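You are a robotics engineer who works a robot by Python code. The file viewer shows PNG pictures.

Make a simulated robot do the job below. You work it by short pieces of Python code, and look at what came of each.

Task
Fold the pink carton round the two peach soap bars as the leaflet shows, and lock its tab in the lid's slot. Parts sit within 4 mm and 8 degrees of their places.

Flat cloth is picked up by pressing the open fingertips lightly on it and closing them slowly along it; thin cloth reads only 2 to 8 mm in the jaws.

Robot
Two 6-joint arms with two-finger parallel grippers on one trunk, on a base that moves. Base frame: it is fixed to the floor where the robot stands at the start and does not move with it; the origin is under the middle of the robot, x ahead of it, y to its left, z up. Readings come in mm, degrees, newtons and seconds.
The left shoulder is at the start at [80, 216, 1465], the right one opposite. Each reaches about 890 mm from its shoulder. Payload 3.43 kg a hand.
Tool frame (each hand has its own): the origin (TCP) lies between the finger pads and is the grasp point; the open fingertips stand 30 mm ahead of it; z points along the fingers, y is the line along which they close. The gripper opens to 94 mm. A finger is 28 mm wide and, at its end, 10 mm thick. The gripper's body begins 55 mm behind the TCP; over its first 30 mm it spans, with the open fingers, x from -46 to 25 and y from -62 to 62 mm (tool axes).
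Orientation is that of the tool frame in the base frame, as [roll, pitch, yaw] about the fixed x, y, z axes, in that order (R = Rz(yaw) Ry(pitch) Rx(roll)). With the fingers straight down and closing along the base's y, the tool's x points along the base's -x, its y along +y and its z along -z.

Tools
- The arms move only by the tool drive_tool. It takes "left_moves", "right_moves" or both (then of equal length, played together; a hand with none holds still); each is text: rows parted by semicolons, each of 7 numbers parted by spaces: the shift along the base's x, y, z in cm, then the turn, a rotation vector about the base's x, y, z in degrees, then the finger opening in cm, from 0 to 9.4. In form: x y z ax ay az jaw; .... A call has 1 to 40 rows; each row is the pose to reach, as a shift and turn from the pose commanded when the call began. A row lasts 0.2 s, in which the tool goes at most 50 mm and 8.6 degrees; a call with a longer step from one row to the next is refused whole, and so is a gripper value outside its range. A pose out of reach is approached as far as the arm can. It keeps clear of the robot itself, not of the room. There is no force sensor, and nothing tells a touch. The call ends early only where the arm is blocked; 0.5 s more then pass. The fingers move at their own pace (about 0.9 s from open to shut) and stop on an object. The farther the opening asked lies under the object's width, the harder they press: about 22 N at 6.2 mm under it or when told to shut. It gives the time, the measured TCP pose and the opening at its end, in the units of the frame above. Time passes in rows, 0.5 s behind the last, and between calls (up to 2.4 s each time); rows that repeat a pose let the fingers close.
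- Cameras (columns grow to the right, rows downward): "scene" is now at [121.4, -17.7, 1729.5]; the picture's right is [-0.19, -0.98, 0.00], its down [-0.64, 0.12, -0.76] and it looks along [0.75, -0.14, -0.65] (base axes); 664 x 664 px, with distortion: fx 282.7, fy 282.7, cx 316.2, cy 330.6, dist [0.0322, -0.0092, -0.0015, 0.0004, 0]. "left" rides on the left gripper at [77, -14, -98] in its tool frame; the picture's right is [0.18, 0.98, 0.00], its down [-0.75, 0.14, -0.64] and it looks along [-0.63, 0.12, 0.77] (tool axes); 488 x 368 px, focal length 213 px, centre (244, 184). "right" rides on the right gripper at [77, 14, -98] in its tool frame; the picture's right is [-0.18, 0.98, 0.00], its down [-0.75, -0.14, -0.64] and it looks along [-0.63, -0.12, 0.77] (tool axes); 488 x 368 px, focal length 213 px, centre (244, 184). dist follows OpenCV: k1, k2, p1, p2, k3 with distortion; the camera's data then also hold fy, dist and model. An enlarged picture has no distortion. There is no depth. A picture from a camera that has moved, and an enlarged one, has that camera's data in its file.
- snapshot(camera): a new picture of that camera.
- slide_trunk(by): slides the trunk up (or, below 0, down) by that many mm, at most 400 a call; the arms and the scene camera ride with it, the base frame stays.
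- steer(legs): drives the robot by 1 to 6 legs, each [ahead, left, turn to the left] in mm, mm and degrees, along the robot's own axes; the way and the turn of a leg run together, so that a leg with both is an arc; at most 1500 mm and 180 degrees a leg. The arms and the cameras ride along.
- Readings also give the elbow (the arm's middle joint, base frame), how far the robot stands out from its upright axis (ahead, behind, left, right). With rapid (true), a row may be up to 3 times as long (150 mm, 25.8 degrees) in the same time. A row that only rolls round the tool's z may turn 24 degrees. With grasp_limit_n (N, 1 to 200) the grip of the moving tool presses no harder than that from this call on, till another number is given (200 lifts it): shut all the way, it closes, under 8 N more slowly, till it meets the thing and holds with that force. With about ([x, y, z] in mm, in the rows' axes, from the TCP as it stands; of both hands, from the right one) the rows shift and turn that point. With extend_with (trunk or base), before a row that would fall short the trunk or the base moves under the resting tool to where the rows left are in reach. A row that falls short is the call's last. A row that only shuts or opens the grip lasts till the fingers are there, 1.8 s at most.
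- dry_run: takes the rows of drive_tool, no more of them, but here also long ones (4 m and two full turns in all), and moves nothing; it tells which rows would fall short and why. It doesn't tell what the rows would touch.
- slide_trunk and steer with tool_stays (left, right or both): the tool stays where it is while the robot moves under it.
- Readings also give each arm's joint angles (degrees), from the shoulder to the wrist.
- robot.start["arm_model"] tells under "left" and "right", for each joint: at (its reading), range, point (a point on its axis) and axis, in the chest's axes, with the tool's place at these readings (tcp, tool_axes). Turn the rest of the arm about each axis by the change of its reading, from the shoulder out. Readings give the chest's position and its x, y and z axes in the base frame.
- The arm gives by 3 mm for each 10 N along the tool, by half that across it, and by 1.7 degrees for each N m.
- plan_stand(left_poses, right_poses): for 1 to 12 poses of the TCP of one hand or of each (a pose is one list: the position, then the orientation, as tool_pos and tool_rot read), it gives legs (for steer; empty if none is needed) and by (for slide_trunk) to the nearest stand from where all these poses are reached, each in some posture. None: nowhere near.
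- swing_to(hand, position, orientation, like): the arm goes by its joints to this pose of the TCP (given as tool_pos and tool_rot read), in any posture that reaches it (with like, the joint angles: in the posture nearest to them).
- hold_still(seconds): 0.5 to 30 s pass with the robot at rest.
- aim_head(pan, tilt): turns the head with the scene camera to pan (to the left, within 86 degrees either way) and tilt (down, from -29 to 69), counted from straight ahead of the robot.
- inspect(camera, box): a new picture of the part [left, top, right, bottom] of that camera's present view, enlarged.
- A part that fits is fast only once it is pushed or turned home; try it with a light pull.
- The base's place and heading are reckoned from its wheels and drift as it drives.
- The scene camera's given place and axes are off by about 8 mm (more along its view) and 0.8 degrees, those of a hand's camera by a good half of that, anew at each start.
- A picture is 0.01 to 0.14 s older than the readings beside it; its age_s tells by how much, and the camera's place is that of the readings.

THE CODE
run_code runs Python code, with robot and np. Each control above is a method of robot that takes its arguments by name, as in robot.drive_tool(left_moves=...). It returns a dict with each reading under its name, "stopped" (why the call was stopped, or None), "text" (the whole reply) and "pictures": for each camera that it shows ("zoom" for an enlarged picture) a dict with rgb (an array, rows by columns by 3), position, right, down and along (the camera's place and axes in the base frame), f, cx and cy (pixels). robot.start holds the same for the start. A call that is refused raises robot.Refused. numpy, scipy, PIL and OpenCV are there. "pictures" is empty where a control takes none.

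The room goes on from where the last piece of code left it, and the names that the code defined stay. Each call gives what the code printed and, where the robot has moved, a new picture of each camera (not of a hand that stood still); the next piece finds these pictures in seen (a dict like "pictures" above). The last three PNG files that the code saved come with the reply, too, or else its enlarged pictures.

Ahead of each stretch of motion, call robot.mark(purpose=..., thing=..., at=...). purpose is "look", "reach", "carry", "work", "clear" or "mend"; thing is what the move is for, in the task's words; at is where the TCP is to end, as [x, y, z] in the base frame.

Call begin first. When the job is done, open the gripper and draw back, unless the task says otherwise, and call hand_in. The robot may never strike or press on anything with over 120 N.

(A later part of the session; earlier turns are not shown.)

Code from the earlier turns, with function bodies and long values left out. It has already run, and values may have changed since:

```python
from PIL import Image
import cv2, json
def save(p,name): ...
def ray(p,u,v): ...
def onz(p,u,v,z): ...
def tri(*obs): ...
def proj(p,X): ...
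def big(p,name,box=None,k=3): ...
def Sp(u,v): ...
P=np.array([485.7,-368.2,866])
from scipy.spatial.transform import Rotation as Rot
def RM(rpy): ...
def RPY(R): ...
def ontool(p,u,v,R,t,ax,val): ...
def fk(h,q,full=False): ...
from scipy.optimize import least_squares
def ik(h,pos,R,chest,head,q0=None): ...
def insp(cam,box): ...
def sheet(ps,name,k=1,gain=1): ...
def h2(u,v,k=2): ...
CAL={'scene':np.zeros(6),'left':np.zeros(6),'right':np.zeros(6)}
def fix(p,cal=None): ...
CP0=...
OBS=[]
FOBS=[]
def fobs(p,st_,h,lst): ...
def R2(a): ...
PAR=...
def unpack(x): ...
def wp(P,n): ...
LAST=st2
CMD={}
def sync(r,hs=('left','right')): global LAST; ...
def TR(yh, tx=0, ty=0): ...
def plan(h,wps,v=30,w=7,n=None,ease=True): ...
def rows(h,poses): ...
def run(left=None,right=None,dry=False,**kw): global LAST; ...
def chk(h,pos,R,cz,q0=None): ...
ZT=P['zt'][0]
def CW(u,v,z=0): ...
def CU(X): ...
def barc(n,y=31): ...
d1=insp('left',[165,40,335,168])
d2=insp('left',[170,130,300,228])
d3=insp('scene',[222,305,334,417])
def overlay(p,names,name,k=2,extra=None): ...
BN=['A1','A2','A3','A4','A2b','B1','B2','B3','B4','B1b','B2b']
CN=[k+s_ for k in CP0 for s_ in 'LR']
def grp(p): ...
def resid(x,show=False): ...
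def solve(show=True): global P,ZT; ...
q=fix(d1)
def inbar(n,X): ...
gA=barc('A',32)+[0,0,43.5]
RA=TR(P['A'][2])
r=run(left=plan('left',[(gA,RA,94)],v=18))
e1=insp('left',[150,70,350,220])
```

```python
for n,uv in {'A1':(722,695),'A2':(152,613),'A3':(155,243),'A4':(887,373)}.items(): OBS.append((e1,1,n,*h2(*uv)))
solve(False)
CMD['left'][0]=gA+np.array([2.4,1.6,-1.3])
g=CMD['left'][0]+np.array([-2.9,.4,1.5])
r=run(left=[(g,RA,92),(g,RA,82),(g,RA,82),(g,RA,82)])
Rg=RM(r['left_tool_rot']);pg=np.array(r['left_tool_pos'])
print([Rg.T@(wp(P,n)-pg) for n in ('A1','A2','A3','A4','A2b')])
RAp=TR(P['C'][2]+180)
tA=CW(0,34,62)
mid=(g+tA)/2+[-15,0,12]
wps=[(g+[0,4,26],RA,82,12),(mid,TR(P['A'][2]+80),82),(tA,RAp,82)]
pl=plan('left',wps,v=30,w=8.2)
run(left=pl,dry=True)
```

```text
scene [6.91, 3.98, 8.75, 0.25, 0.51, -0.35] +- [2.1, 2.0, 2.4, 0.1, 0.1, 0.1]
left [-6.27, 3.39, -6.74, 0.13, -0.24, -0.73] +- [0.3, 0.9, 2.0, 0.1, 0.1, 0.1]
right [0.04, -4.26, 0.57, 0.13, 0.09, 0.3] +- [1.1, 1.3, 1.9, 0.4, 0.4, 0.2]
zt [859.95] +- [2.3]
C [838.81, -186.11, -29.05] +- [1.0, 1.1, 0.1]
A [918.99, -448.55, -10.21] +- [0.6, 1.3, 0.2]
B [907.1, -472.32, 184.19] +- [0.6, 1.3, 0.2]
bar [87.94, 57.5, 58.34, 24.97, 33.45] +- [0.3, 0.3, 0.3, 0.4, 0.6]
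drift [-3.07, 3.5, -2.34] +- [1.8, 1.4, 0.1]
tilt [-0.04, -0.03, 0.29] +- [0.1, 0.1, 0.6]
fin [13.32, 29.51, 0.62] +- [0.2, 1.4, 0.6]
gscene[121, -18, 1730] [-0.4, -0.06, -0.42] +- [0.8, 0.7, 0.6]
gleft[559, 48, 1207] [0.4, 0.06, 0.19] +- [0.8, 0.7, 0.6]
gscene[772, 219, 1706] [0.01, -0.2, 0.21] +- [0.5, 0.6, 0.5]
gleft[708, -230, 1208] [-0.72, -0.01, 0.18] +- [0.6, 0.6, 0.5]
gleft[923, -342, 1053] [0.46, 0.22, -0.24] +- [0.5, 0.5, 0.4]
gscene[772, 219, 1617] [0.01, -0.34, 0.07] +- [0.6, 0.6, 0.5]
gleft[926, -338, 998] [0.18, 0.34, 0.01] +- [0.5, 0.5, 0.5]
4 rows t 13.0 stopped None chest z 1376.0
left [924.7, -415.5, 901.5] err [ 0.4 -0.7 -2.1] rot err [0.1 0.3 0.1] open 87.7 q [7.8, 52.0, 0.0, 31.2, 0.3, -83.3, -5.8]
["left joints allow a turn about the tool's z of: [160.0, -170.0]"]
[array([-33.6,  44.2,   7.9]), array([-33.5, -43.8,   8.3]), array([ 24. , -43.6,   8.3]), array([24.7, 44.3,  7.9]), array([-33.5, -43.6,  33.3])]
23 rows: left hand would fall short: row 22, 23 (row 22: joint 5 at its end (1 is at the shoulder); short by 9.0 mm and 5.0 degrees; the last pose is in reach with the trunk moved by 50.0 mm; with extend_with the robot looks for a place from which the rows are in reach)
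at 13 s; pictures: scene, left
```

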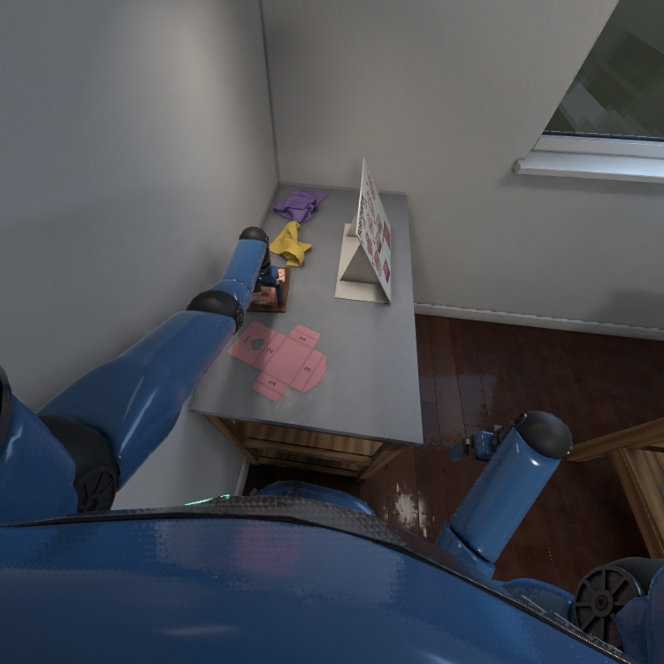

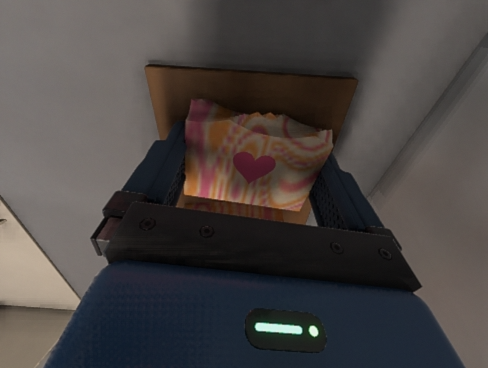

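```python
for zz in (46,36):
    wps=[(g+[0,4,24],RA,82,12),(mid+[0,0,-8],TR(P['A'][2]+80),82),(CW(0,33,zz),RAp,82)]
    pl=plan('left',wps,v=30,w=8.2);run(left=pl,dry=True)
    print(chk('left',CW(0,33,zz),RAp,1376))
```

```text
23 rows: every row is in reach
([-6.0, 5.0, 0.0, 108.0, -0.0, -113.0, 169.0], np.float64(0.0))
23 rows: every row is in reach
([-6.0, 5.0, 0.0, 107.0, -0.0, -112.0, 169.0], np.float64(0.0))
at 13 s; pictures: scene
```

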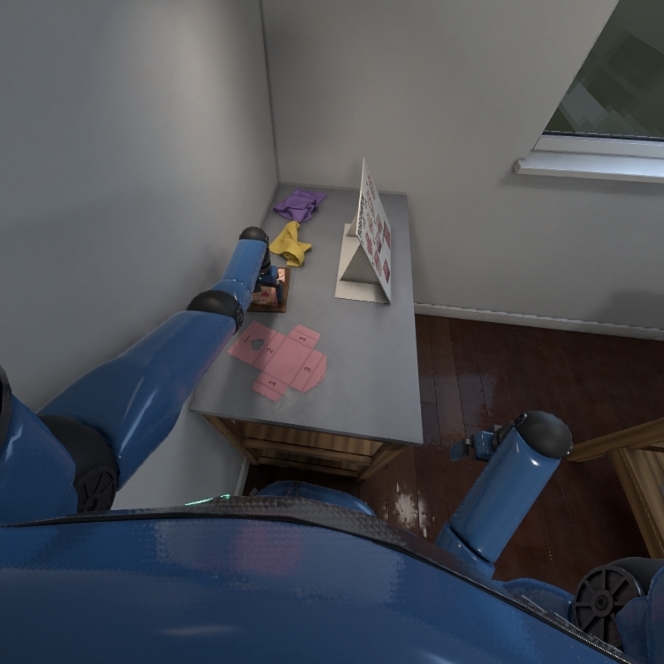

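```python
robot.mark(purpose='carry',thing='near peach soap bar',at=CW(0,33,36).round().tolist())
wps=[(g+[0,4,24],RA,82,12),(mid+[0,0,-8],TR(P['A'][2]+80),82),(CW(0,33,47),RAp,82)]
r=run(left=plan('left',wps,v=30,w=8.2))
```

```text
23 rows t 18.0 stopped None chest z 1376.0
left [854.3, -156.1, 904.7] err [-0.5  1.2 -2.2] rot err [ 0.  -0.4 -0.2] open 87.6 q [-6.1, 5.8, 0.0, 107.7, -0.3, -113.6, 168.9]
["left joints allow a turn about the tool's z of: [340.0, 0.0]"]
at 18 s; pictures: scene, left
```

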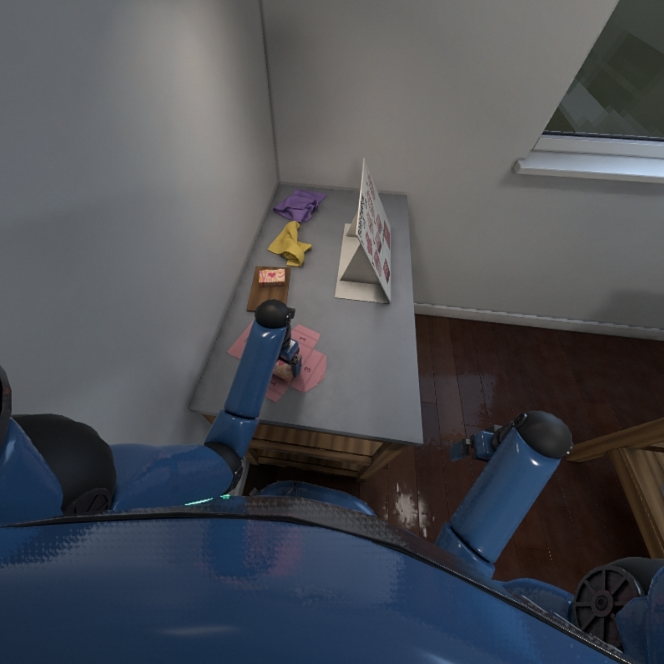

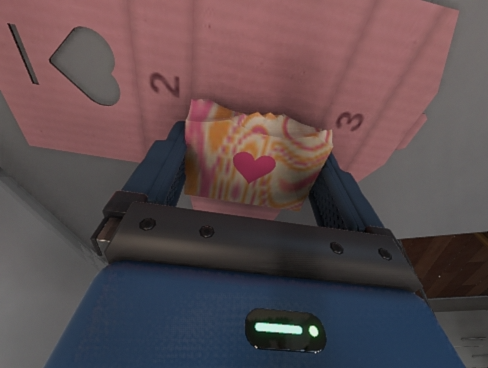

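```python
f1=insp('left',[0,0,200,170]);f2=insp('left',[320,0,488,200]);f3=insp('left',[380,100,450,165]);f4=insp('left',[170,85,345,235]);f5=insp('scene',[245,258,301,314])
for i,p in enumerate((f1,f2,f4)): overlay(p,CN,f'f{i}.png')
```

```text
at 18 s; pictures: f0.png, f1.png, f2.png
```

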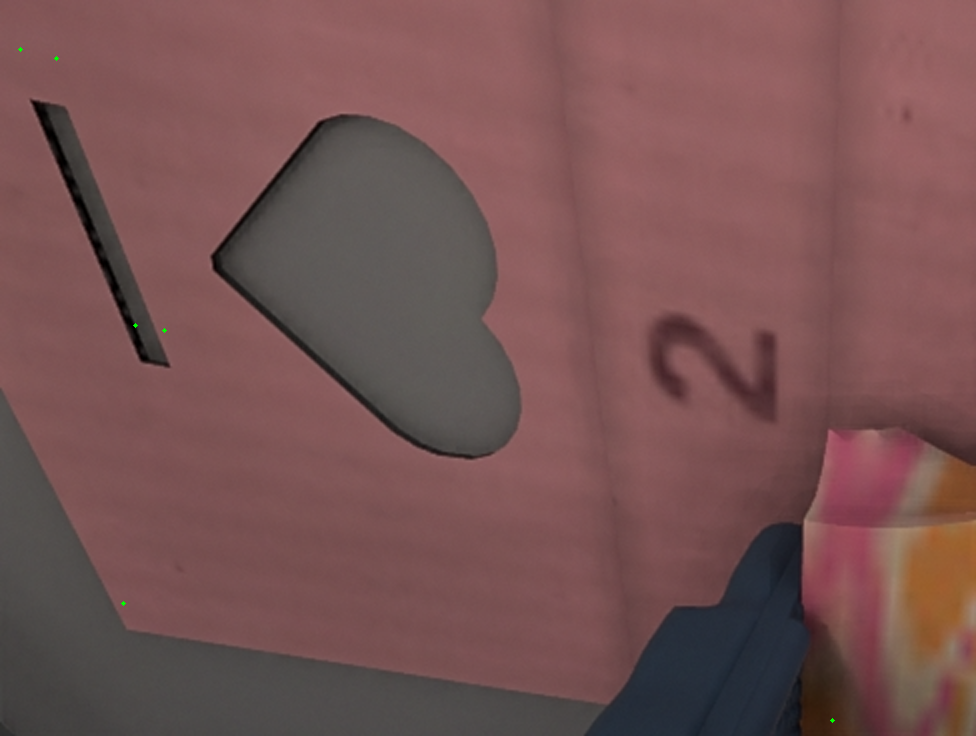

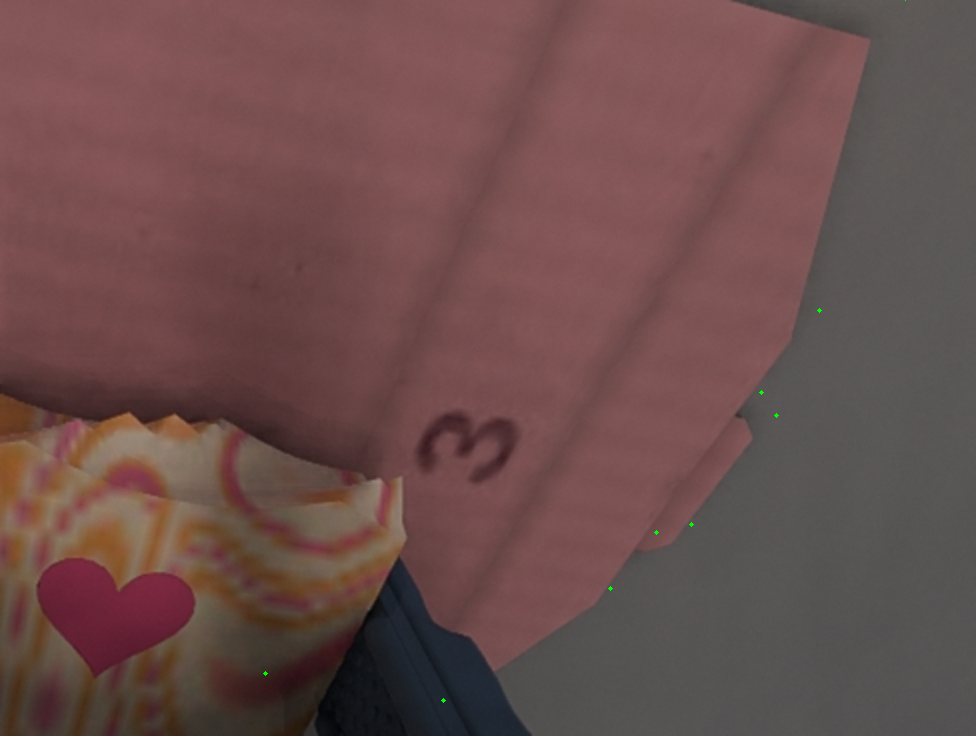

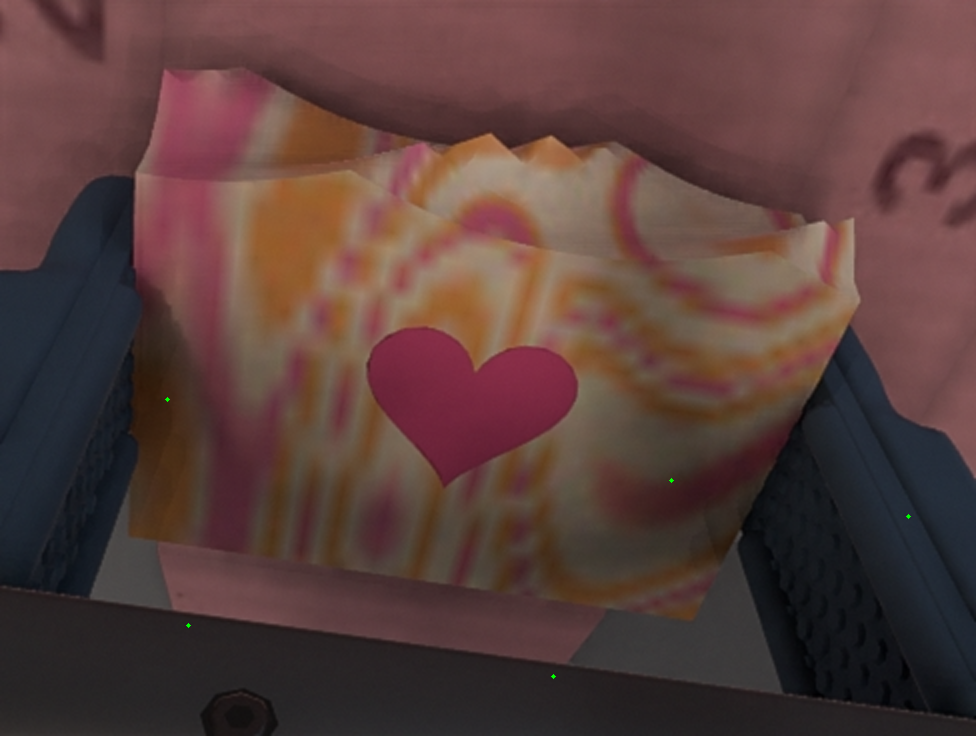

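```python
for n,uv in {'lidL':(127,630),'slotfR':(30,98),'slotnR':(66,106),'slotfL':(141,363),'slotnL':(171,368)}.items(): OBS.append((f1,1,n,*h2(*uv)))
for n,uv in {'f2R':(870,40),'f3R':(791,339),'f3L':(596,603),'tab2R':(752,438),'tab2L':(670,544),'tabR':(736,416),'tabL':(636,550)}.items(): OBS.append((f2,1,n,*h2(*uv)))
solve()
Rg=RM(LAST['left_tool_rot']);pg=np.array(LAST['left_tool_pos'])
q=fix(f4)
for zt_ in (7,9): print([ontool(q,*h2(*uv),Rg,pg,2,zt_) for uv in ((693,620),(129,536),(136,172),(860,301))])
print([Rg.T@(wp(P,n)-pg) for n in ('bFL','bNL')],CU(pg))
print('bar at grasp',[RM([180,0,79.8]).T@(wp(P,n)-np.array([924.7,-415.5,901.5])) for n in ('A1','A2','A3','A4','A2b')])
big(f3,'f3.png',None,2)
```

```text
scene 0 A2b [-1.2 -0.3]
scene [5.64, 4.04, 6.3, 0.25, 0.56, -0.3] +- [2.0, 1.9, 2.1, 0.1, 0.1, 0.1]
left [-6.41, 3.52, -9.98, 0.11, -0.22, -0.6] +- [0.3, 0.9, 1.4, 0.1, 0.1, 0.1]
right [0.07, -4.17, -2.31, 0.13, 0.09, 0.3] +- [1.1, 1.3, 1.4, 0.4, 0.4, 0.2]
zt [862.75] +- [1.8]
C [839.58, -184.31, -29.08] +- [1.0, 0.7, 0.1]
A [919.18, -446.43, -10.31] +- [0.6, 0.7, 0.2]
B [907.31, -470.15, 184.09] +- [0.6, 0.7, 0.2]
bar [87.8, 57.41, 58.24, 24.96, 33.67] +- [0.3, 0.3, 0.3, 0.4, 0.5]
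drift [-6.47, 2.2, -2.37] +- [1.4, 1.1, 0.0]
tilt [-0.03, -0.02, 0.05] +- [0.1, 0.1, 0.6]
fin [13.63, 30.04, 1.68] +- [0.2, 1.3, 0.3]
gscene[121, -18, 1730] [-0.37, -0.56, -0.39] +- [0.7, 0.7, 0.6]
gleft[559, 48, 1207] [0.37, 0.56, 0.35] +- [0.7, 0.7, 0.6]
gscene[772, 219, 1706] [0.24, -0.15, 0.18] +- [0.6, 0.6, 0.5]
gleft[708, -230, 1208] [-0.42, 0.28, -0.22] +- [0.6, 0.6, 0.5]
gleft[923, -342, 1053] [0.69, 0.23, -0.13] +- [0.5, 0.5, 0.4]
gscene[772, 219, 1617] [0.26, -0.25, 0.1] +- [0.6, 0.6, 0.5]
gleft[926, -338, 998] [0.49, 0.29, 0.18] +- [0.5, 0.5, 0.4]
gleft[829, -231, 1004] [-1.83, -0.39, -0.07] +- [0.7, 0.8, 0.4]
[array([-35.1,  43.6,   7. ]), array([-34.3, -46.3,   7. ]), array([ 24.2, -46.1,   7. ]), array([24.6, 43.6,  7. ])]
[array([-37.1,  44.8,   9. ]), array([-36.3, -46.7,   9. ]), array([ 23.2, -46.5,   9. ]), array([23.6, 44.7,  9. ])]
[array([-36.9, -46.5,  40.8]), array([-36.7,  45.9,  40.3])] [-0.9 31.8 41.9]
bar at grasp [array([-31.5,  43.9,   5.1]), array([-31.3, -43.9,   5.1]), array([ 26.1, -43.7,   5.1]), array([26.7, 44.1,  5.1]), array([-31.3, -43.9,  30. ])]
at 18 s; pictures: f3.png
```

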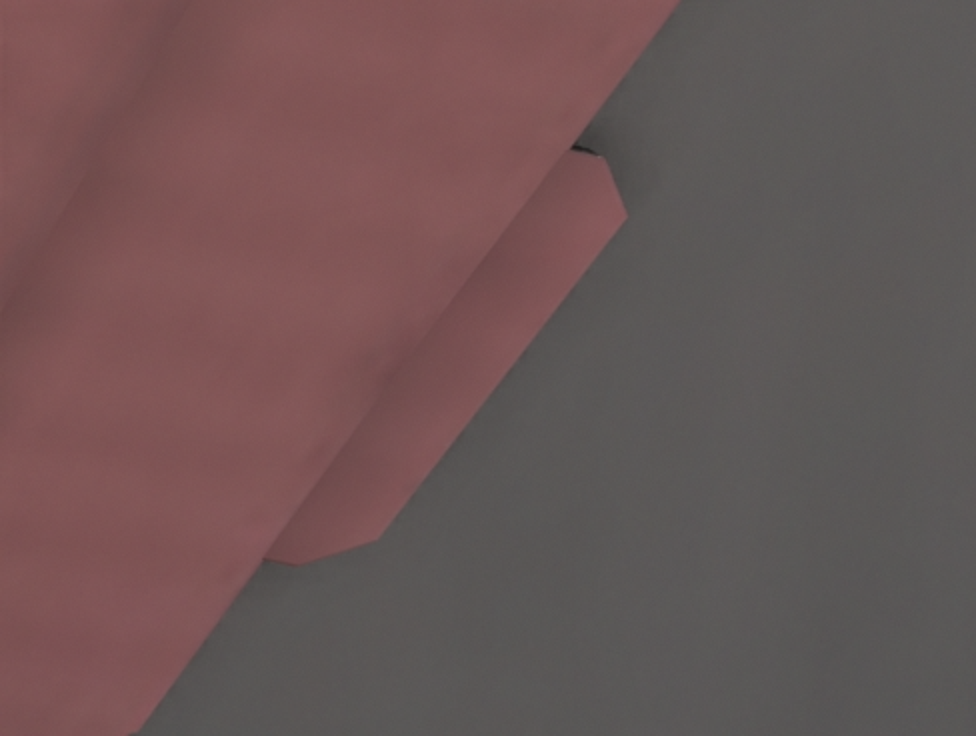

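```python
HOBS=[(f4,Rg,pg,n,*h2(*uv)) for n,uv in {'1':(693,620),'2':(129,536),'3':(136,172),'4':(860,301)}.items()]
PAR['held']=([-32,0,5,0,0.],[3,.3,3,.3,1.5])
_res0=resid
def resid(x,show=False):
    r=list(_res0(x,show));P=unpack(x);n0=2*len(OBS)
    for i in range(n0,n0+2*len(FOBS)): r[i]*=.4
    Lb,w3,w4,hb,zb=P['bar'];H=P['held']
    for p,R,t,n,u,v in HOBS:
        a,b={'1':(Lb/2,0),'2':(-Lb/2,0),'3':(-Lb/2,w3),'4':(Lb/2,w4)}[n]
        X=t+R@(H[:3]+Rot.from_euler('zy',H[3:],degrees=True).apply([b,a,0]));r+=list((proj(fix(p,P),X)-[u,v])*130/p['f']/.25)
    return np.array(r)
solve()
q=fix(f4);o=P[grp(f4)]
print('carton creases in tool',[Rg.T@(wp(P,n)-pg-o) for n in ('bFL','bNL')],CU(pg+o))
```

```text
scene 0 A2b [-1.1 -0.3]
scene [5.4, 4.09, 5.81, 0.24, 0.54, -0.33] +- [2.0, 1.9, 2.1, 0.1, 0.1, 0.1]
left [-5.3, 3.45, -9.67, 0.12, -0.22, -0.64] +- [0.4, 0.9, 1.3, 0.1, 0.1, 0.1]
right [0.31, -4.32, -0.77, 0.12, 0.02, 0.16] +- [1.1, 1.3, 1.9, 0.4, 0.4, 0.3]
zt [862.29] +- [1.6]
C [840.15, -184.22, -29.05] +- [0.9, 0.7, 0.1]
A [920.08, -446.55, -10.25] +- [0.6, 0.7, 0.2]
B [908.19, -470.3, 184.14] +- [0.6, 0.8, 0.2]
bar [87.92, 57.51, 58.25, 24.98, 33.59] +- [0.3, 0.3, 0.2, 0.4, 0.5]
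drift [-6.79, 2.88, -2.37] +- [1.3, 1.1, 0.0]
tilt [-0.04, -0.02, 0.01] +- [0.1, 0.1, 0.6]
fin [13.65, 29.91, 1.11] +- [0.3, 1.3, 0.5]
gscene[121, -18, 1730] [-0.36, -0.4, -0.33] +- [0.7, 0.7, 0.6]
gleft[559, 48, 1207] [0.37, 0.4, 0.32] +- [0.7, 0.7, 0.6]
gscene[772, 219, 1706] [0.18, -0.16, 0.16] +- [0.5, 0.6, 0.5]
gleft[708, -230, 1208] [-0.82, 0.34, -0.05] +- [0.6, 0.6, 0.5]
gleft[923, -342, 1053] [0.49, 0.34, -0.14] +- [0.5, 0.5, 0.4]
gscene[772, 219, 1617] [0.19, -0.24, 0.05] +- [0.6, 0.6, 0.5]
gleft[926, -338, 998] [0.26, 0.42, 0.1] +- [0.5, 0.5, 0.4]
gleft[829, -231, 1004] [-0.37, -0.75, -0.11] +- [0.7, 0.8, 0.4]
held [-32.32, -0.6, 4.99, 0.08, -0.05] +- [0.6, 0.3, 1.5, 0.2, 0.5]
carton creases in tool [array([-38.2, -46.9,  41.2]), array([-38. ,  45.6,  40.7])] [-1.2 30.6 42.3]
at 18 s; pictures: none, as the robot has not moved
```

```python
EX=R2(P['C'][2])[:,0];EY=R2(P['C'][2])[:,1];EZ=np.array([0,0,1.])
t=CMD['left'][0]+2.5*EY+0.5*EX-10.6*EZ
r=run(left=plan('left',[(t,None,82)],v=5))
g1=insp('left',[100,60,400,260]);overlay(g1,CN,'g1.png')
```

```text
4 rows t 19.2 stopped None chest z 1376.1
left [854.7, -155.1, 894.6] err [-1.8  0.2 -1.7] rot err [-0.1 -0.2 -0.1] open 87.6 q [-5.9, 4.9, 0.0, 106.9, -0.3, -111.7, 168.9]
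["left joints allow a turn about the tool's z of: [340.0, 0.0]"]
at 19 s; pictures: scene, left, g1.png
```

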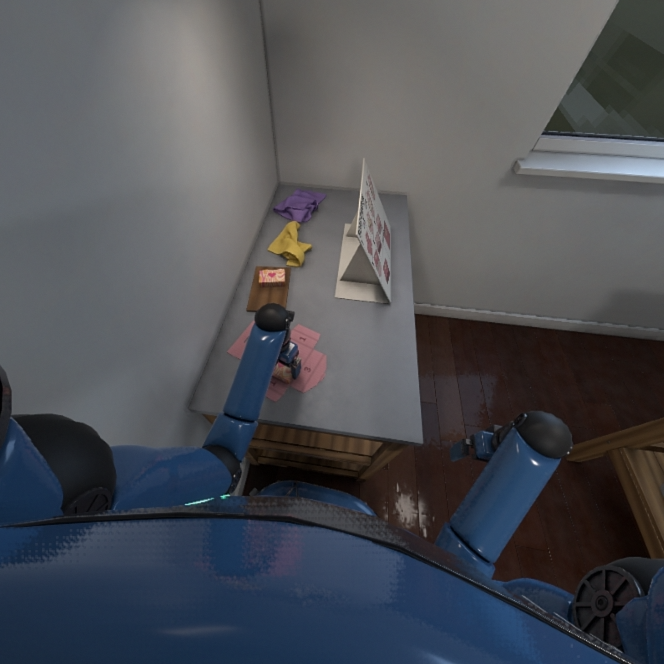

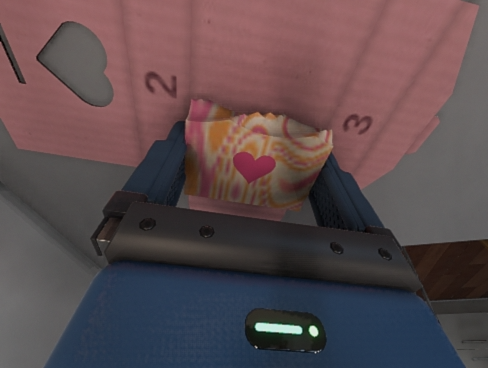

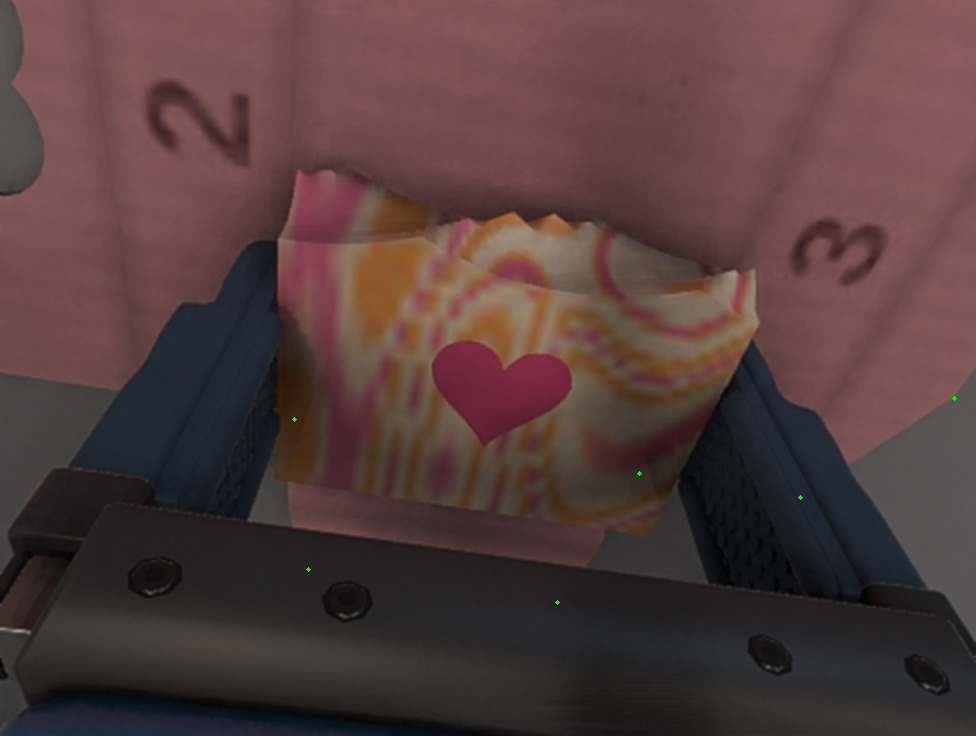

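```python
t=CMD['left'][0]+2.0*EY+0.5*EX
r=run(left=[(t,RAp,82),(t-0.8*EZ,RAp,82),(t-0.8*EZ,RAp,82),(t-0.8*EZ,RAp,94),(t-0.8*EZ,RAp,94)])
print(CU(np.array(r['left_tool_pos'])))
g2=insp('left',[170,85,345,235]);g3=insp('left',[0,0,200,170]);g4=insp('left',[320,0,488,200])
overlay(g2,CN,'g2.png');overlay(g3,CN,'g3.png');overlay(g4,CN,'g4.png')
```

```text
5 rows t 20.4 stopped None chest z 1375.9
left [858.4, -155.0, 893.9] err [ 0.5 -1.2 -1.6] rot err [-0.1 -0.2  0.1] open 93.9 q [-5.7, 4.4, 0.0, 107.1, -0.3, -111.4, 168.8]
["left joints allow a turn about the tool's z of: [340.0, 0.0]"]
[ 1.8 34.4 31.6]
at 20 s; pictures: scene, left, g2.png, g3.png, g4.png
```

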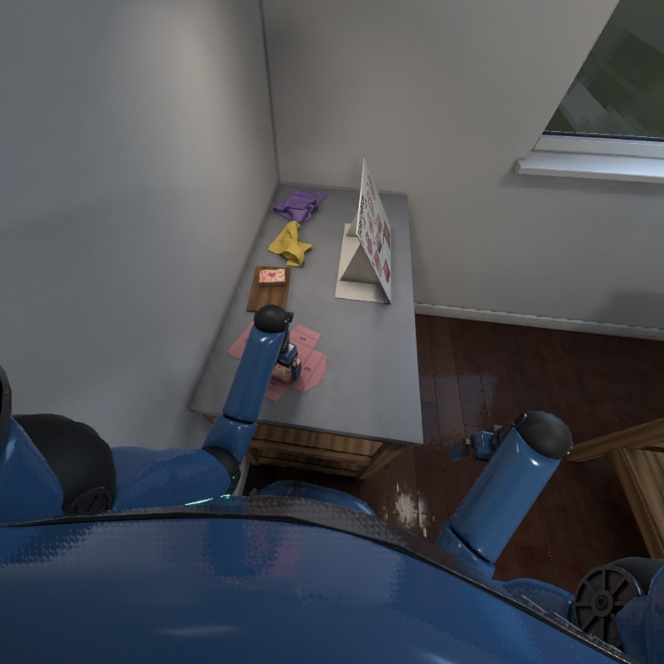

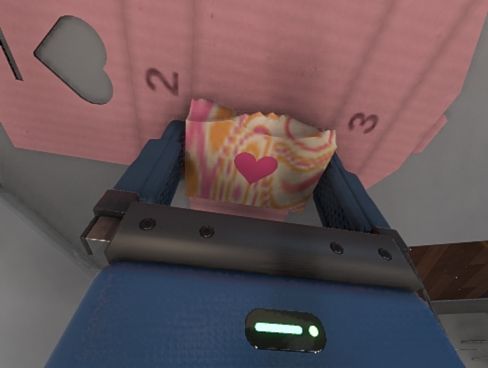

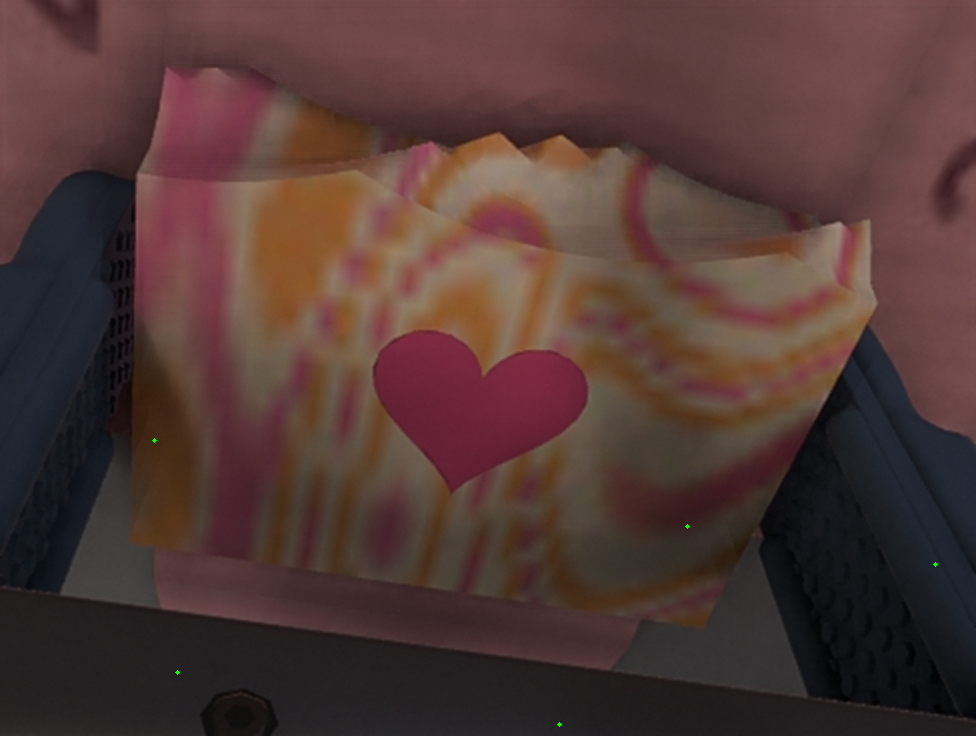

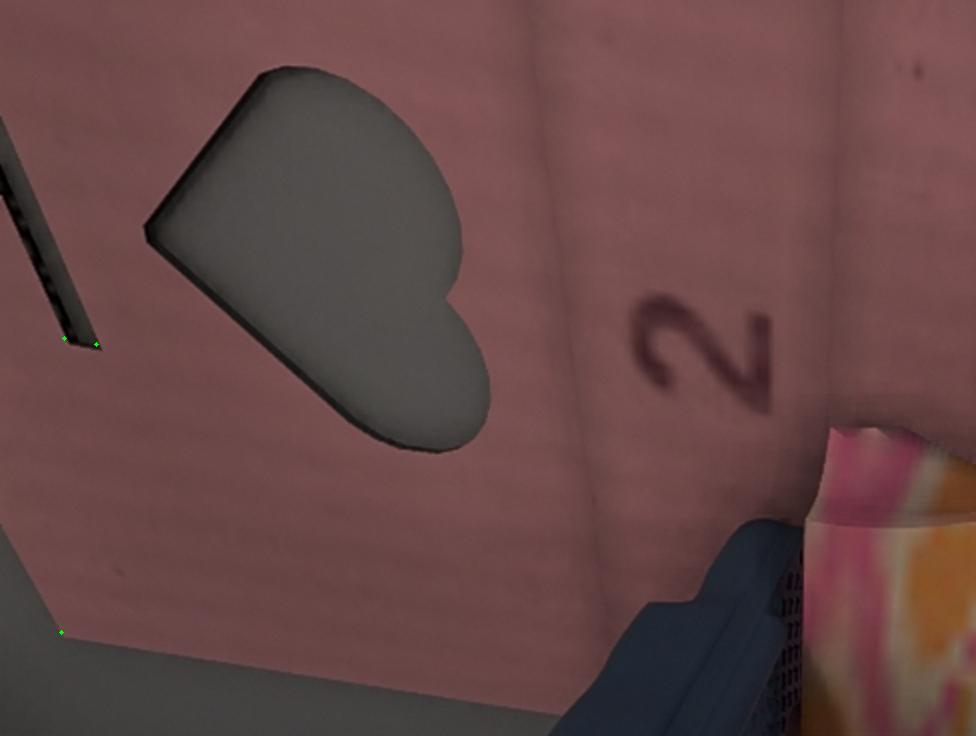

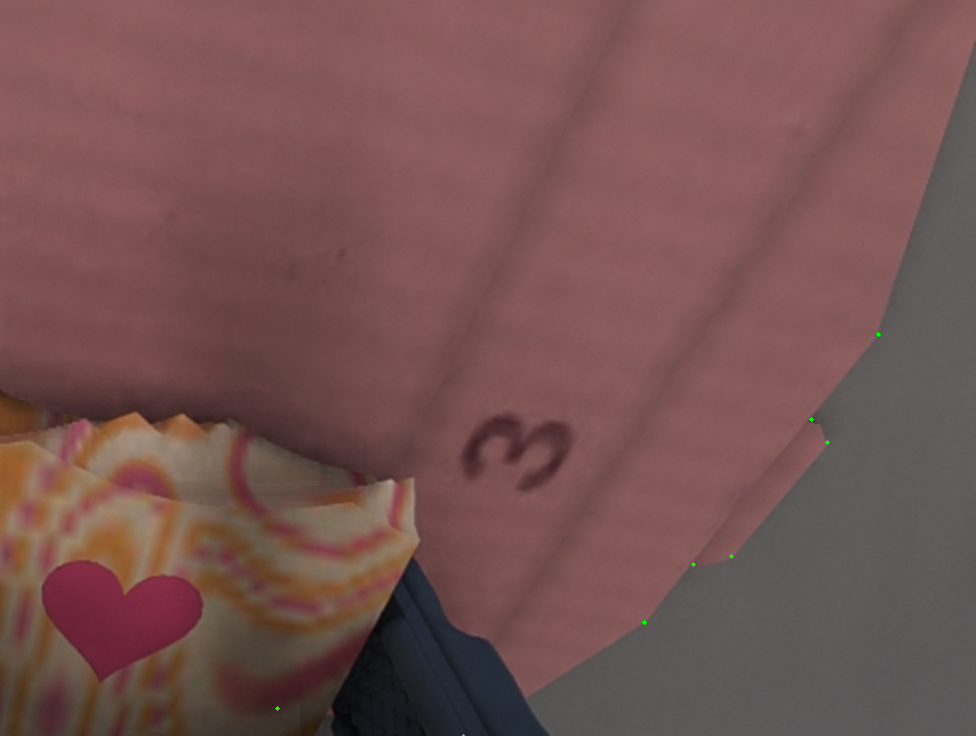

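```python
q=fix(g2)
print([CU(onz(q,*h2(*uv),ZT+26.5)) for uv in ((705,628),(131,542),(138,171),(878,303))])
TYB=-32
RB=TR(P['B'][2]-180,ty=TYB)
# grasp: lowest finger corner 3 mm above the tray, pad patch centred on the bar
def tipdown(R): return max(-(R@np.array([sx*14,0,30]))[2] for sx in (1,-1))
zB=8.6+2.5+tipdown(RB)
gB=barc('B',32)+[0,0,zB]
cen=gB+RB@np.array([0,0,(zB-21)/-RB[2,2]]);gB[:2]+=(barc('B',32)-cen)[:2]
print(zB,gB,chk('left',gB,RB,1376))
preB=gB-RB[:,2]*20+[0,0,25]
p0=CMD['left'][0]
wps=[(p0-14*EY+[0,0,14],RAp,94,14),(p0-45*EY+[0,0,40],TR(P['C'][2]+178),94,25),((p0+preB)/2+[-15,0,35],TR(75,ty=-8),94),(preB,RB,94)]
pl=plan('left',wps,v=35,w=8.2);run(left=pl,dry=True)
run(left=pl+plan('left',[(gB,RB,94)],n=1),dry=True)
```

```text
[array([-44.5,  68.2,  26.5]), array([44.2, 68.2, 26.5]), array([44.4, 10.4, 26.5]), array([-44.1,   9.4,  26.5])]
43.96031258395765 [ 909.5 -487.9  906.3] ([5.0, 42.0, 0.0, 45.0, -7.0, -56.0, 13.0], np.float64(0.0))
23 rows: left hand would fall short: row 3, 4, 5, 6, 7, 8, 9 (row 3: joint 5 at its end (1 is at the shoulder); short by 6.0 mm and 0.0 degrees; another posture of the arm reaches the last pose; with extend_with the robot looks for a place from which the rows are in reach)
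24 rows: left hand would fall short: row 3, 4, 5, 6, 7, 8, 9 (row 3: joint 5 at its end (1 is at the shoulder); short by 6.0 mm and 0.0 degrees; another posture of the arm reaches the last pose; with extend_with the robot looks for a place from which the rows are in reach)
at 20 s; pictures: scene
```

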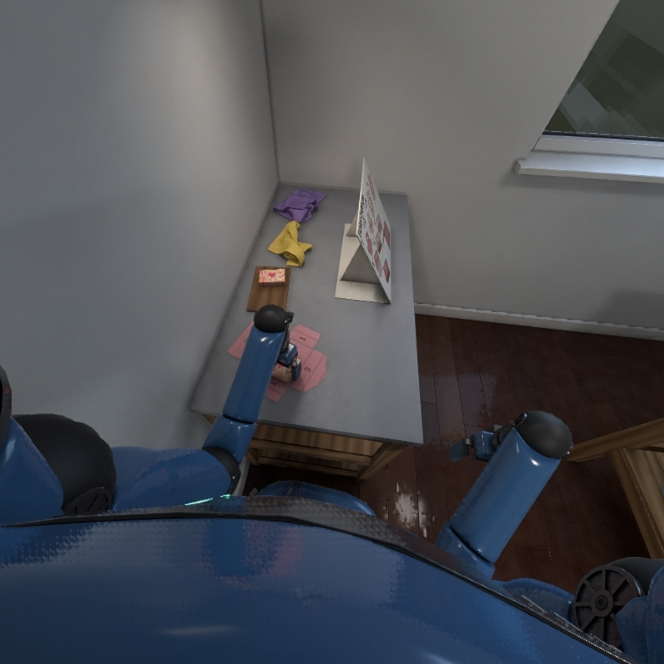

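```python
def lean(R,deg,head=-105):
    d=np.array([np.cos(np.radians(head)),np.sin(np.radians(head)),0])
    return Rot.from_rotvec(np.radians(deg)*np.cross(-EZ,d)).as_matrix()@R
wps=[(p0-14*EY+[0,0,14],TR(P['C'][2]+180,ty=2),94,14),(p0-45*EY+[0,0,38],TR(P['C'][2]+178,ty=7),94,25),((p0+preB)/2+[-15,0,35],lean(TR(75),18),94),(preB,RB,94)]
pl=plan('left',wps,v=35,w=8.2);r=run(left=pl+[(gB,RB,94)],dry=True)
if 'every row' in r['text']:
    robot.mark(purpose='reach',thing='far peach soap bar',at=gB.round().tolist())
    r=run(left=pl)
    h1=insp('left',[150,60,350,230]);overlay(h1,BN[5:],'h1.png')
    h2p=insp('scene',[222,305,334,417])
    overlay(h2p,CN,'h2.png',extra=[[CW(-44,68.2,26.5),CW(44,68.2,26.5),CW(44,10.4,26.5),CW(-44,9.4,26.5),CW(-44,68.2,26.5)]])
```

```text
24 rows: every row is in reach
23 rows t 25.5 stopped None chest z 1376.0
left [910.8, -476.9, 945.5] err [ 2.1  0.4 -2.7] rot err [-0.1 -0.2 -0.1] open 93.9 q [5.2, 38.9, 0.0, 58.3, -6.6, -65.8, 12.0]
["left joints allow a turn about the tool's z of: [180.0, -160.0]"]
at 25 s; pictures: scene, left, h1.png, h2.png
```

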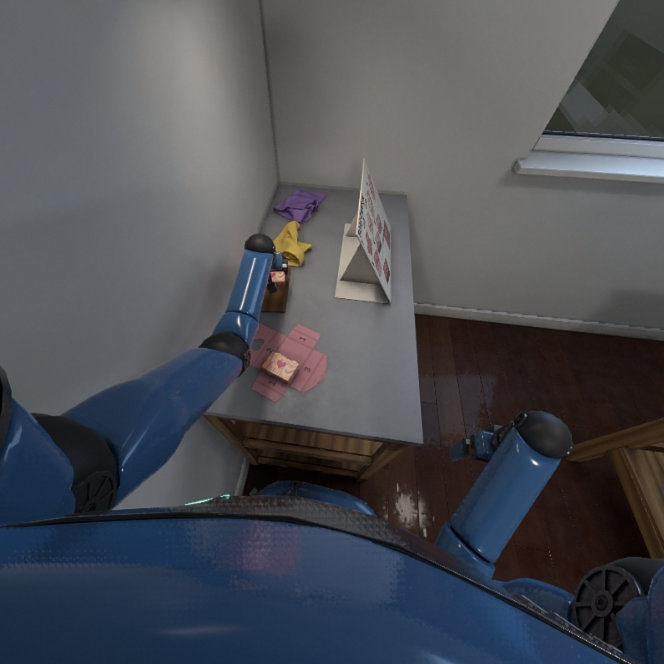

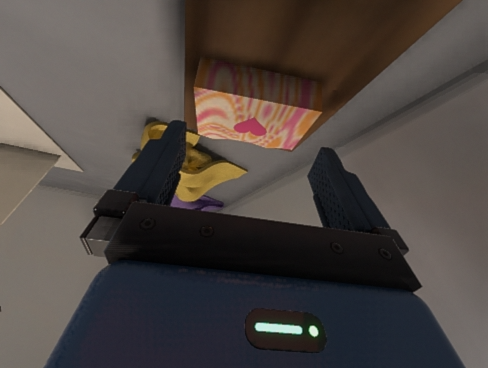

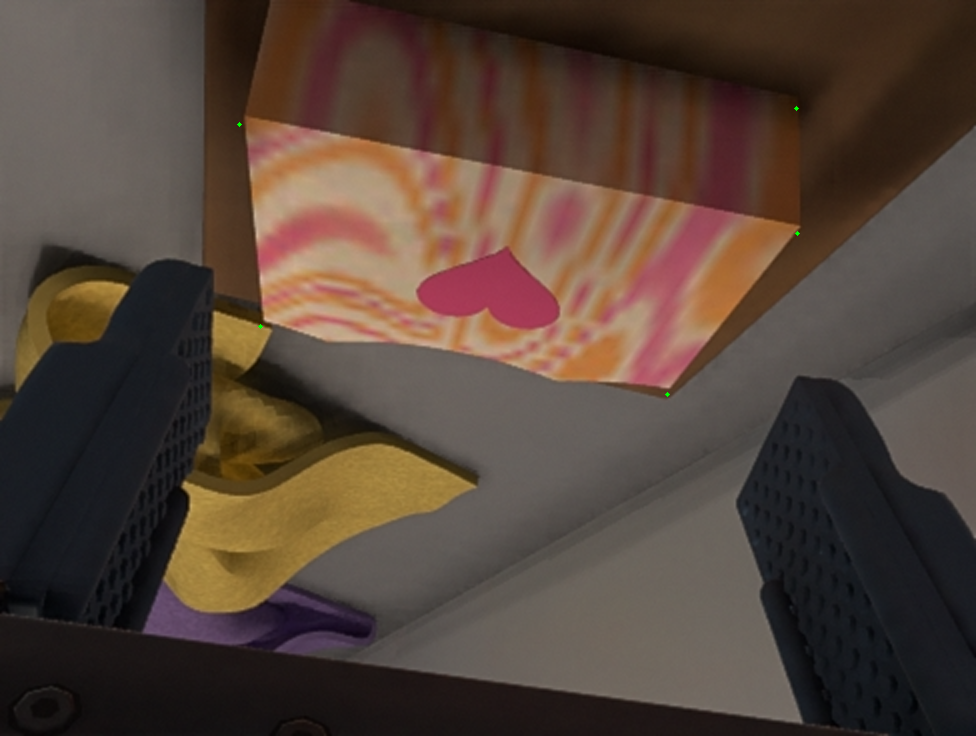

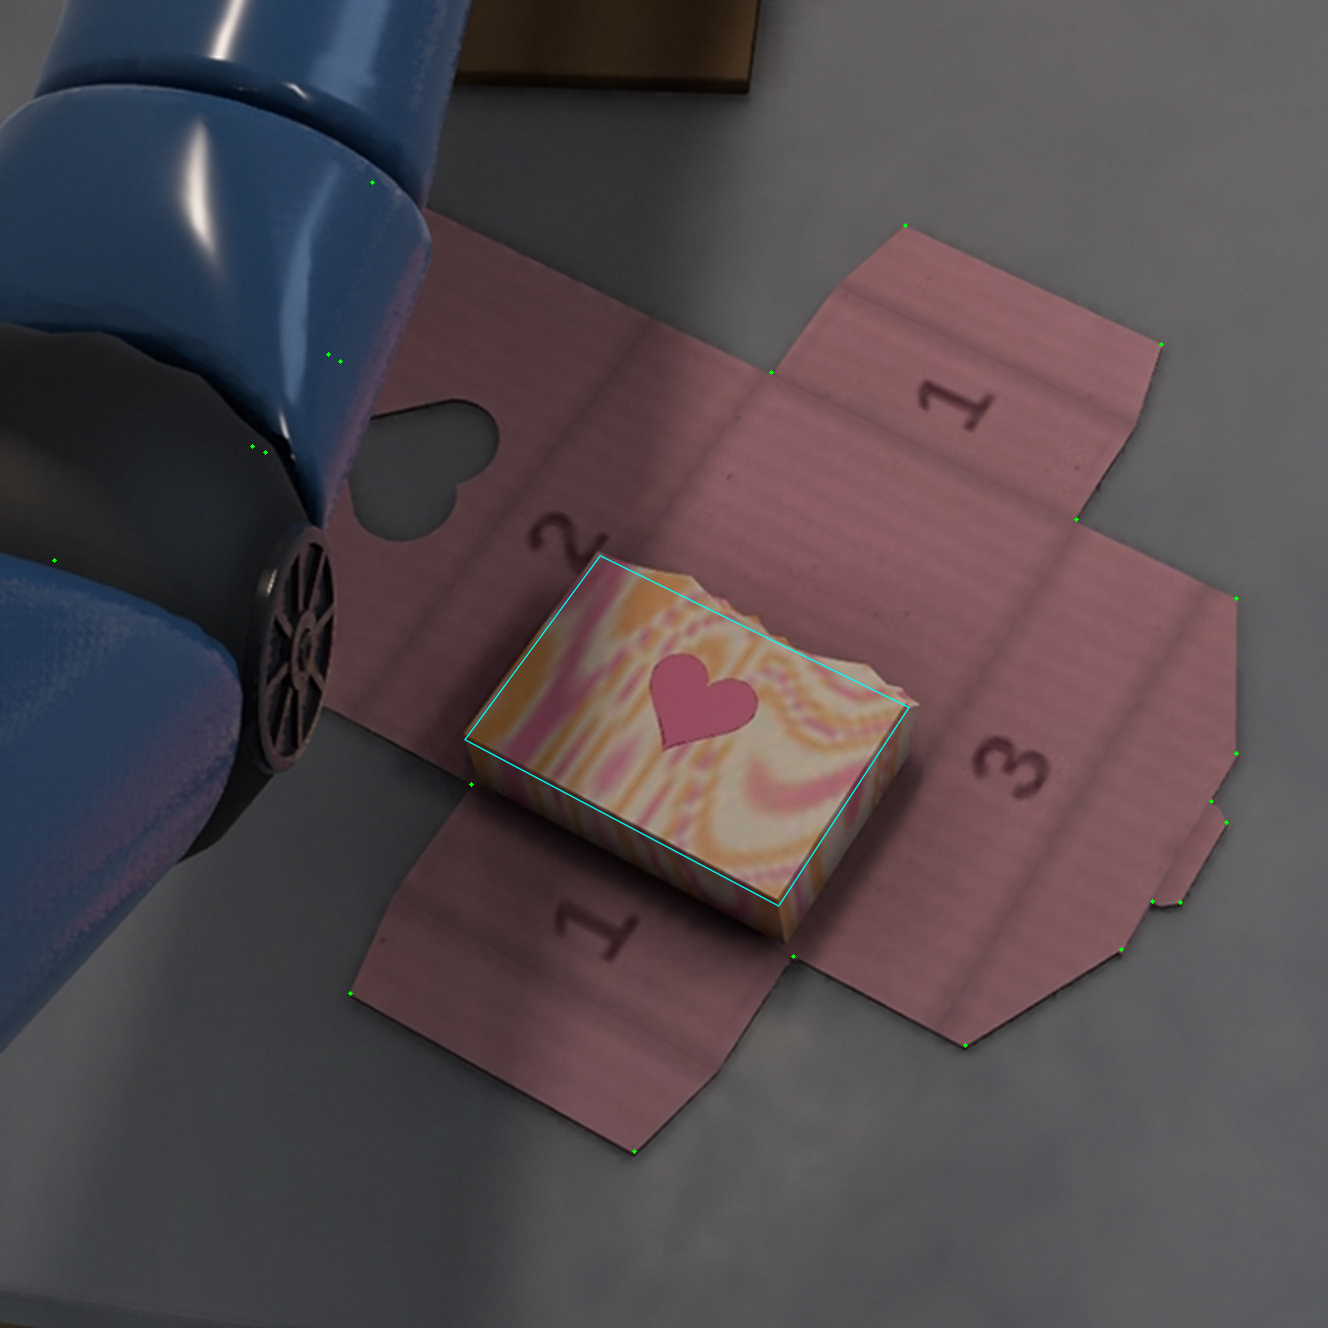

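```python
for n,uv in {'B1':(245,117),'B2':(800,227),'B3':(670,388),'B4':(263,319),'B2b':(799,101)}.items(): OBS.append((h1,1,n,*h2(*uv)))
for n,uv in {'lidL':(62,637),'slotfL':(69,344),'slotnL':(102,350)}.items(): OBS.append((g3,1,n,*h2(*uv)))
for n,uv in {'f3R':(879,336),'f3L':(646,623),'tab2R':(828,443),'tab2L':(732,557)}.items(): OBS.append((g4,1,n,*h2(*uv)))
solve()
RB=TR(P['B'][2]-180,ty=TYB)
gB=barc('B',32)+[0,0,zB];cen=gB+RB@np.array([0,0,(zB-21)/-RB[2,2]]);gB[:2]+=(barc('B',32)-cen)[:2]
off=np.array([0.8,0,-1.8])  # typical reading minus command
r=run(left=plan('left',[(gB-off,RB,94)],v=14))
Rg=RM(r['left_tool_rot']);pg=np.array(r['left_tool_pos'])
print([Rg.T@(wp(P,n)-pg) for n in ('B1','B2','B3','B4')])
```

```text
scene 0 A2b [-1.1 -0.2]
scene 0 B1b [-0.1  0.8]
scene [5.97, 4.26, 5.96, 0.22, 0.5, -0.34] +- [1.9, 1.8, 1.9, 0.1, 0.1, 0.1]
left [-5.49, 3.1, -9.13, 0.12, -0.18, -0.63] +- [0.4, 0.8, 0.9, 0.1, 0.1, 0.1]
right [0.31, -4.57, -0.44, 0.13, 0.02, 0.16] +- [1.1, 1.3, 1.8, 0.4, 0.4, 0.3]
zt [861.52] +- [1.3]
C [840.09, -184.06, -29.02] +- [0.9, 0.6, 0.1]
A [920.22, -446.55, -10.24] +- [0.5, 0.6, 0.2]
B [908.35, -470.34, 184.14] +- [0.5, 0.6, 0.2]
bar [87.95, 57.51, 58.24, 25.07, 33.47] +- [0.3, 0.2, 0.2, 0.3, 0.5]
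drift [-6.52, 2.73, -2.37] +- [1.2, 1.0, 0.0]
tilt [-0.04, -0.01, -0.16] +- [0.1, 0.1, 0.6]
fin [13.65, 30.31, 1.09] +- [0.3, 1.1, 0.5]
gscene[121, -18, 1730] [-0.32, -0.4, -0.3] +- [0.7, 0.7, 0.6]
gleft[559, 48, 1207] [0.32, 0.4, 0.43] +- [0.7, 0.7, 0.6]
gscene[772, 219, 1706] [0.16, -0.16, 0.15] +- [0.5, 0.6, 0.5]
gleft[708, -230, 1208] [-0.97, 0.52, -0.17] +- [0.6, 0.6, 0.5]
gleft[923, -342, 1053] [0.68, 0.44, -0.32] +- [0.4, 0.5, 0.4]
gscene[772, 219, 1617] [0.18, -0.18, 0.05] +- [0.6, 0.6, 0.5]
gleft[926, -338, 998] [0.47, 0.53, -0.07] +- [0.5, 0.5, 0.4]
gleft[829, -231, 1004] [-0.48, -0.66, -0.19] +- [0.5, 0.6, 0.4]
held [-32.41, -0.66, 5.64, 0.08, -0.07] +- [0.5, 0.3, 1.2, 0.2, 0.5]
gleft[889, -363, 987] [-0.28, -0.01, 0.78] +- [0.5, 0.6, 0.5]
gleft[834, -227, 991] [0.14, -0.48, -0.22] +- [0.5, 0.6, 0.4]
5 rows t 26.8 stopped None chest z 1376.0
left [908.6, -488.3, 906.1] err [-0.2 -0.4 -1.2] rot err [-0.1 -0.2 -0. ] open 93.9 q [5.2, 42.2, 0.0, 45.0, -7.3, -55.8, 13.5]
["left joints allow a turn about the tool's z of: [180.0, -160.0]"]
[array([ 21. , -43. ,  -0.2]), array([21.2, 45. , -0. ]), array([-27.5,  45. ,  30.5]), array([-28.3, -42.9,  30.7])]
at 27 s; pictures: scene, left
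```

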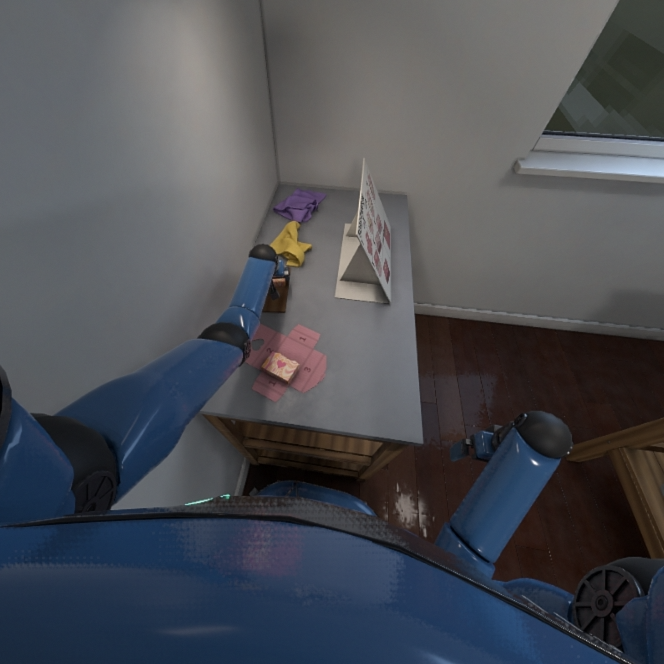

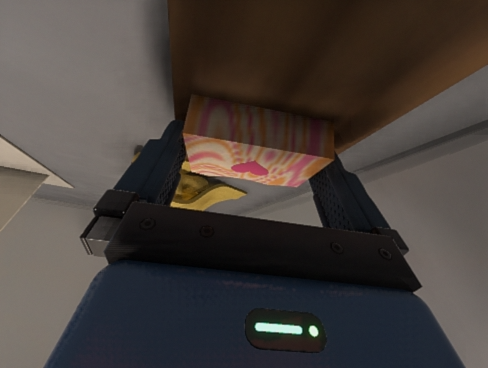

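```python
g=CMD['left'][0]+np.array([.6,0,0])
r=run(left=[(g,RB,82)]*3)
Rg=RM(r['left_tool_rot']);pg=np.array(r['left_tool_pos'])
Bo=np.array([P['B'][0],P['B'][1],ZT+P['bar'][4]-P['bar'][3]])
dyaw=P['C'][2]+180-P['B'][2]
rel=Rg.T@(Bo-pg);rel[1]=0
RBp=R2(dyaw)@RB
tB=CW(0,-2.2,1.5)-R2(dyaw)@Rg@rel
print(rel,tB,CU(tB),chk('left',tB,RBp,1376))
pre=tB-off+[0,0,10]-4*EY
wps=[(g+[0,3,22],RB,82,12),((g+pre)/2+[0,0,24],R2(dyaw/2)@RB,82),(pre-12*EY+[0,0,10],RBp,82),(pre,RBp,82,12)]
pl=plan('left',wps,v=35,w=7);r=run(left=pl,dry=True)
if 'every row' in r['text'] and LAST['left_opening']>85:
    robot.mark(purpose='carry',thing='far peach soap bar',at=tB.round().tolist())
    r=run(left=pl)
    i1=insp('left',[130,30,390,226]);overlay(i1,CN,'i1.png');i2=insp('scene',[245,315,334,404]);overlay(i2,CN,'i2.png')
```

```text
3 rows t 28.8 stopped None chest z 1376.0
left [909.5, -489.1, 907.1] err [ 0.1 -1.2 -0.2] rot err [-0.2 -0.1 -0.1] open 87.5 q [5.3, 42.3, 0.0, 45.0, -7.2, -55.9, 13.3]
["left joints allow a turn about the tool's z of: [180.0, -160.0]"]
[35.7  0.  21.5] [ 829.8 -202.4  900.2] [ -0.1 -21.   38.7] ([-4.0, -5.0, 0.0, 112.0, 7.0, -77.0, -13.0], np.float64(0.0))
13 rows: every row is in reach
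13 rows t 31.7 stopped None chest z 1376.0
left [826.4, -205.6, 911.1] err [-0.7  0.3 -0.9] rot err [0.2 0.1 0.2] open 87.5 q [-4.4, -3.4, 0.0, 113.5, 6.7, -79.0, -11.6]
["left joints allow a turn about the tool's z of: [160.0, -180.0]"]
at 32 s; pictures: scene, left, i1.png, i2.png
```

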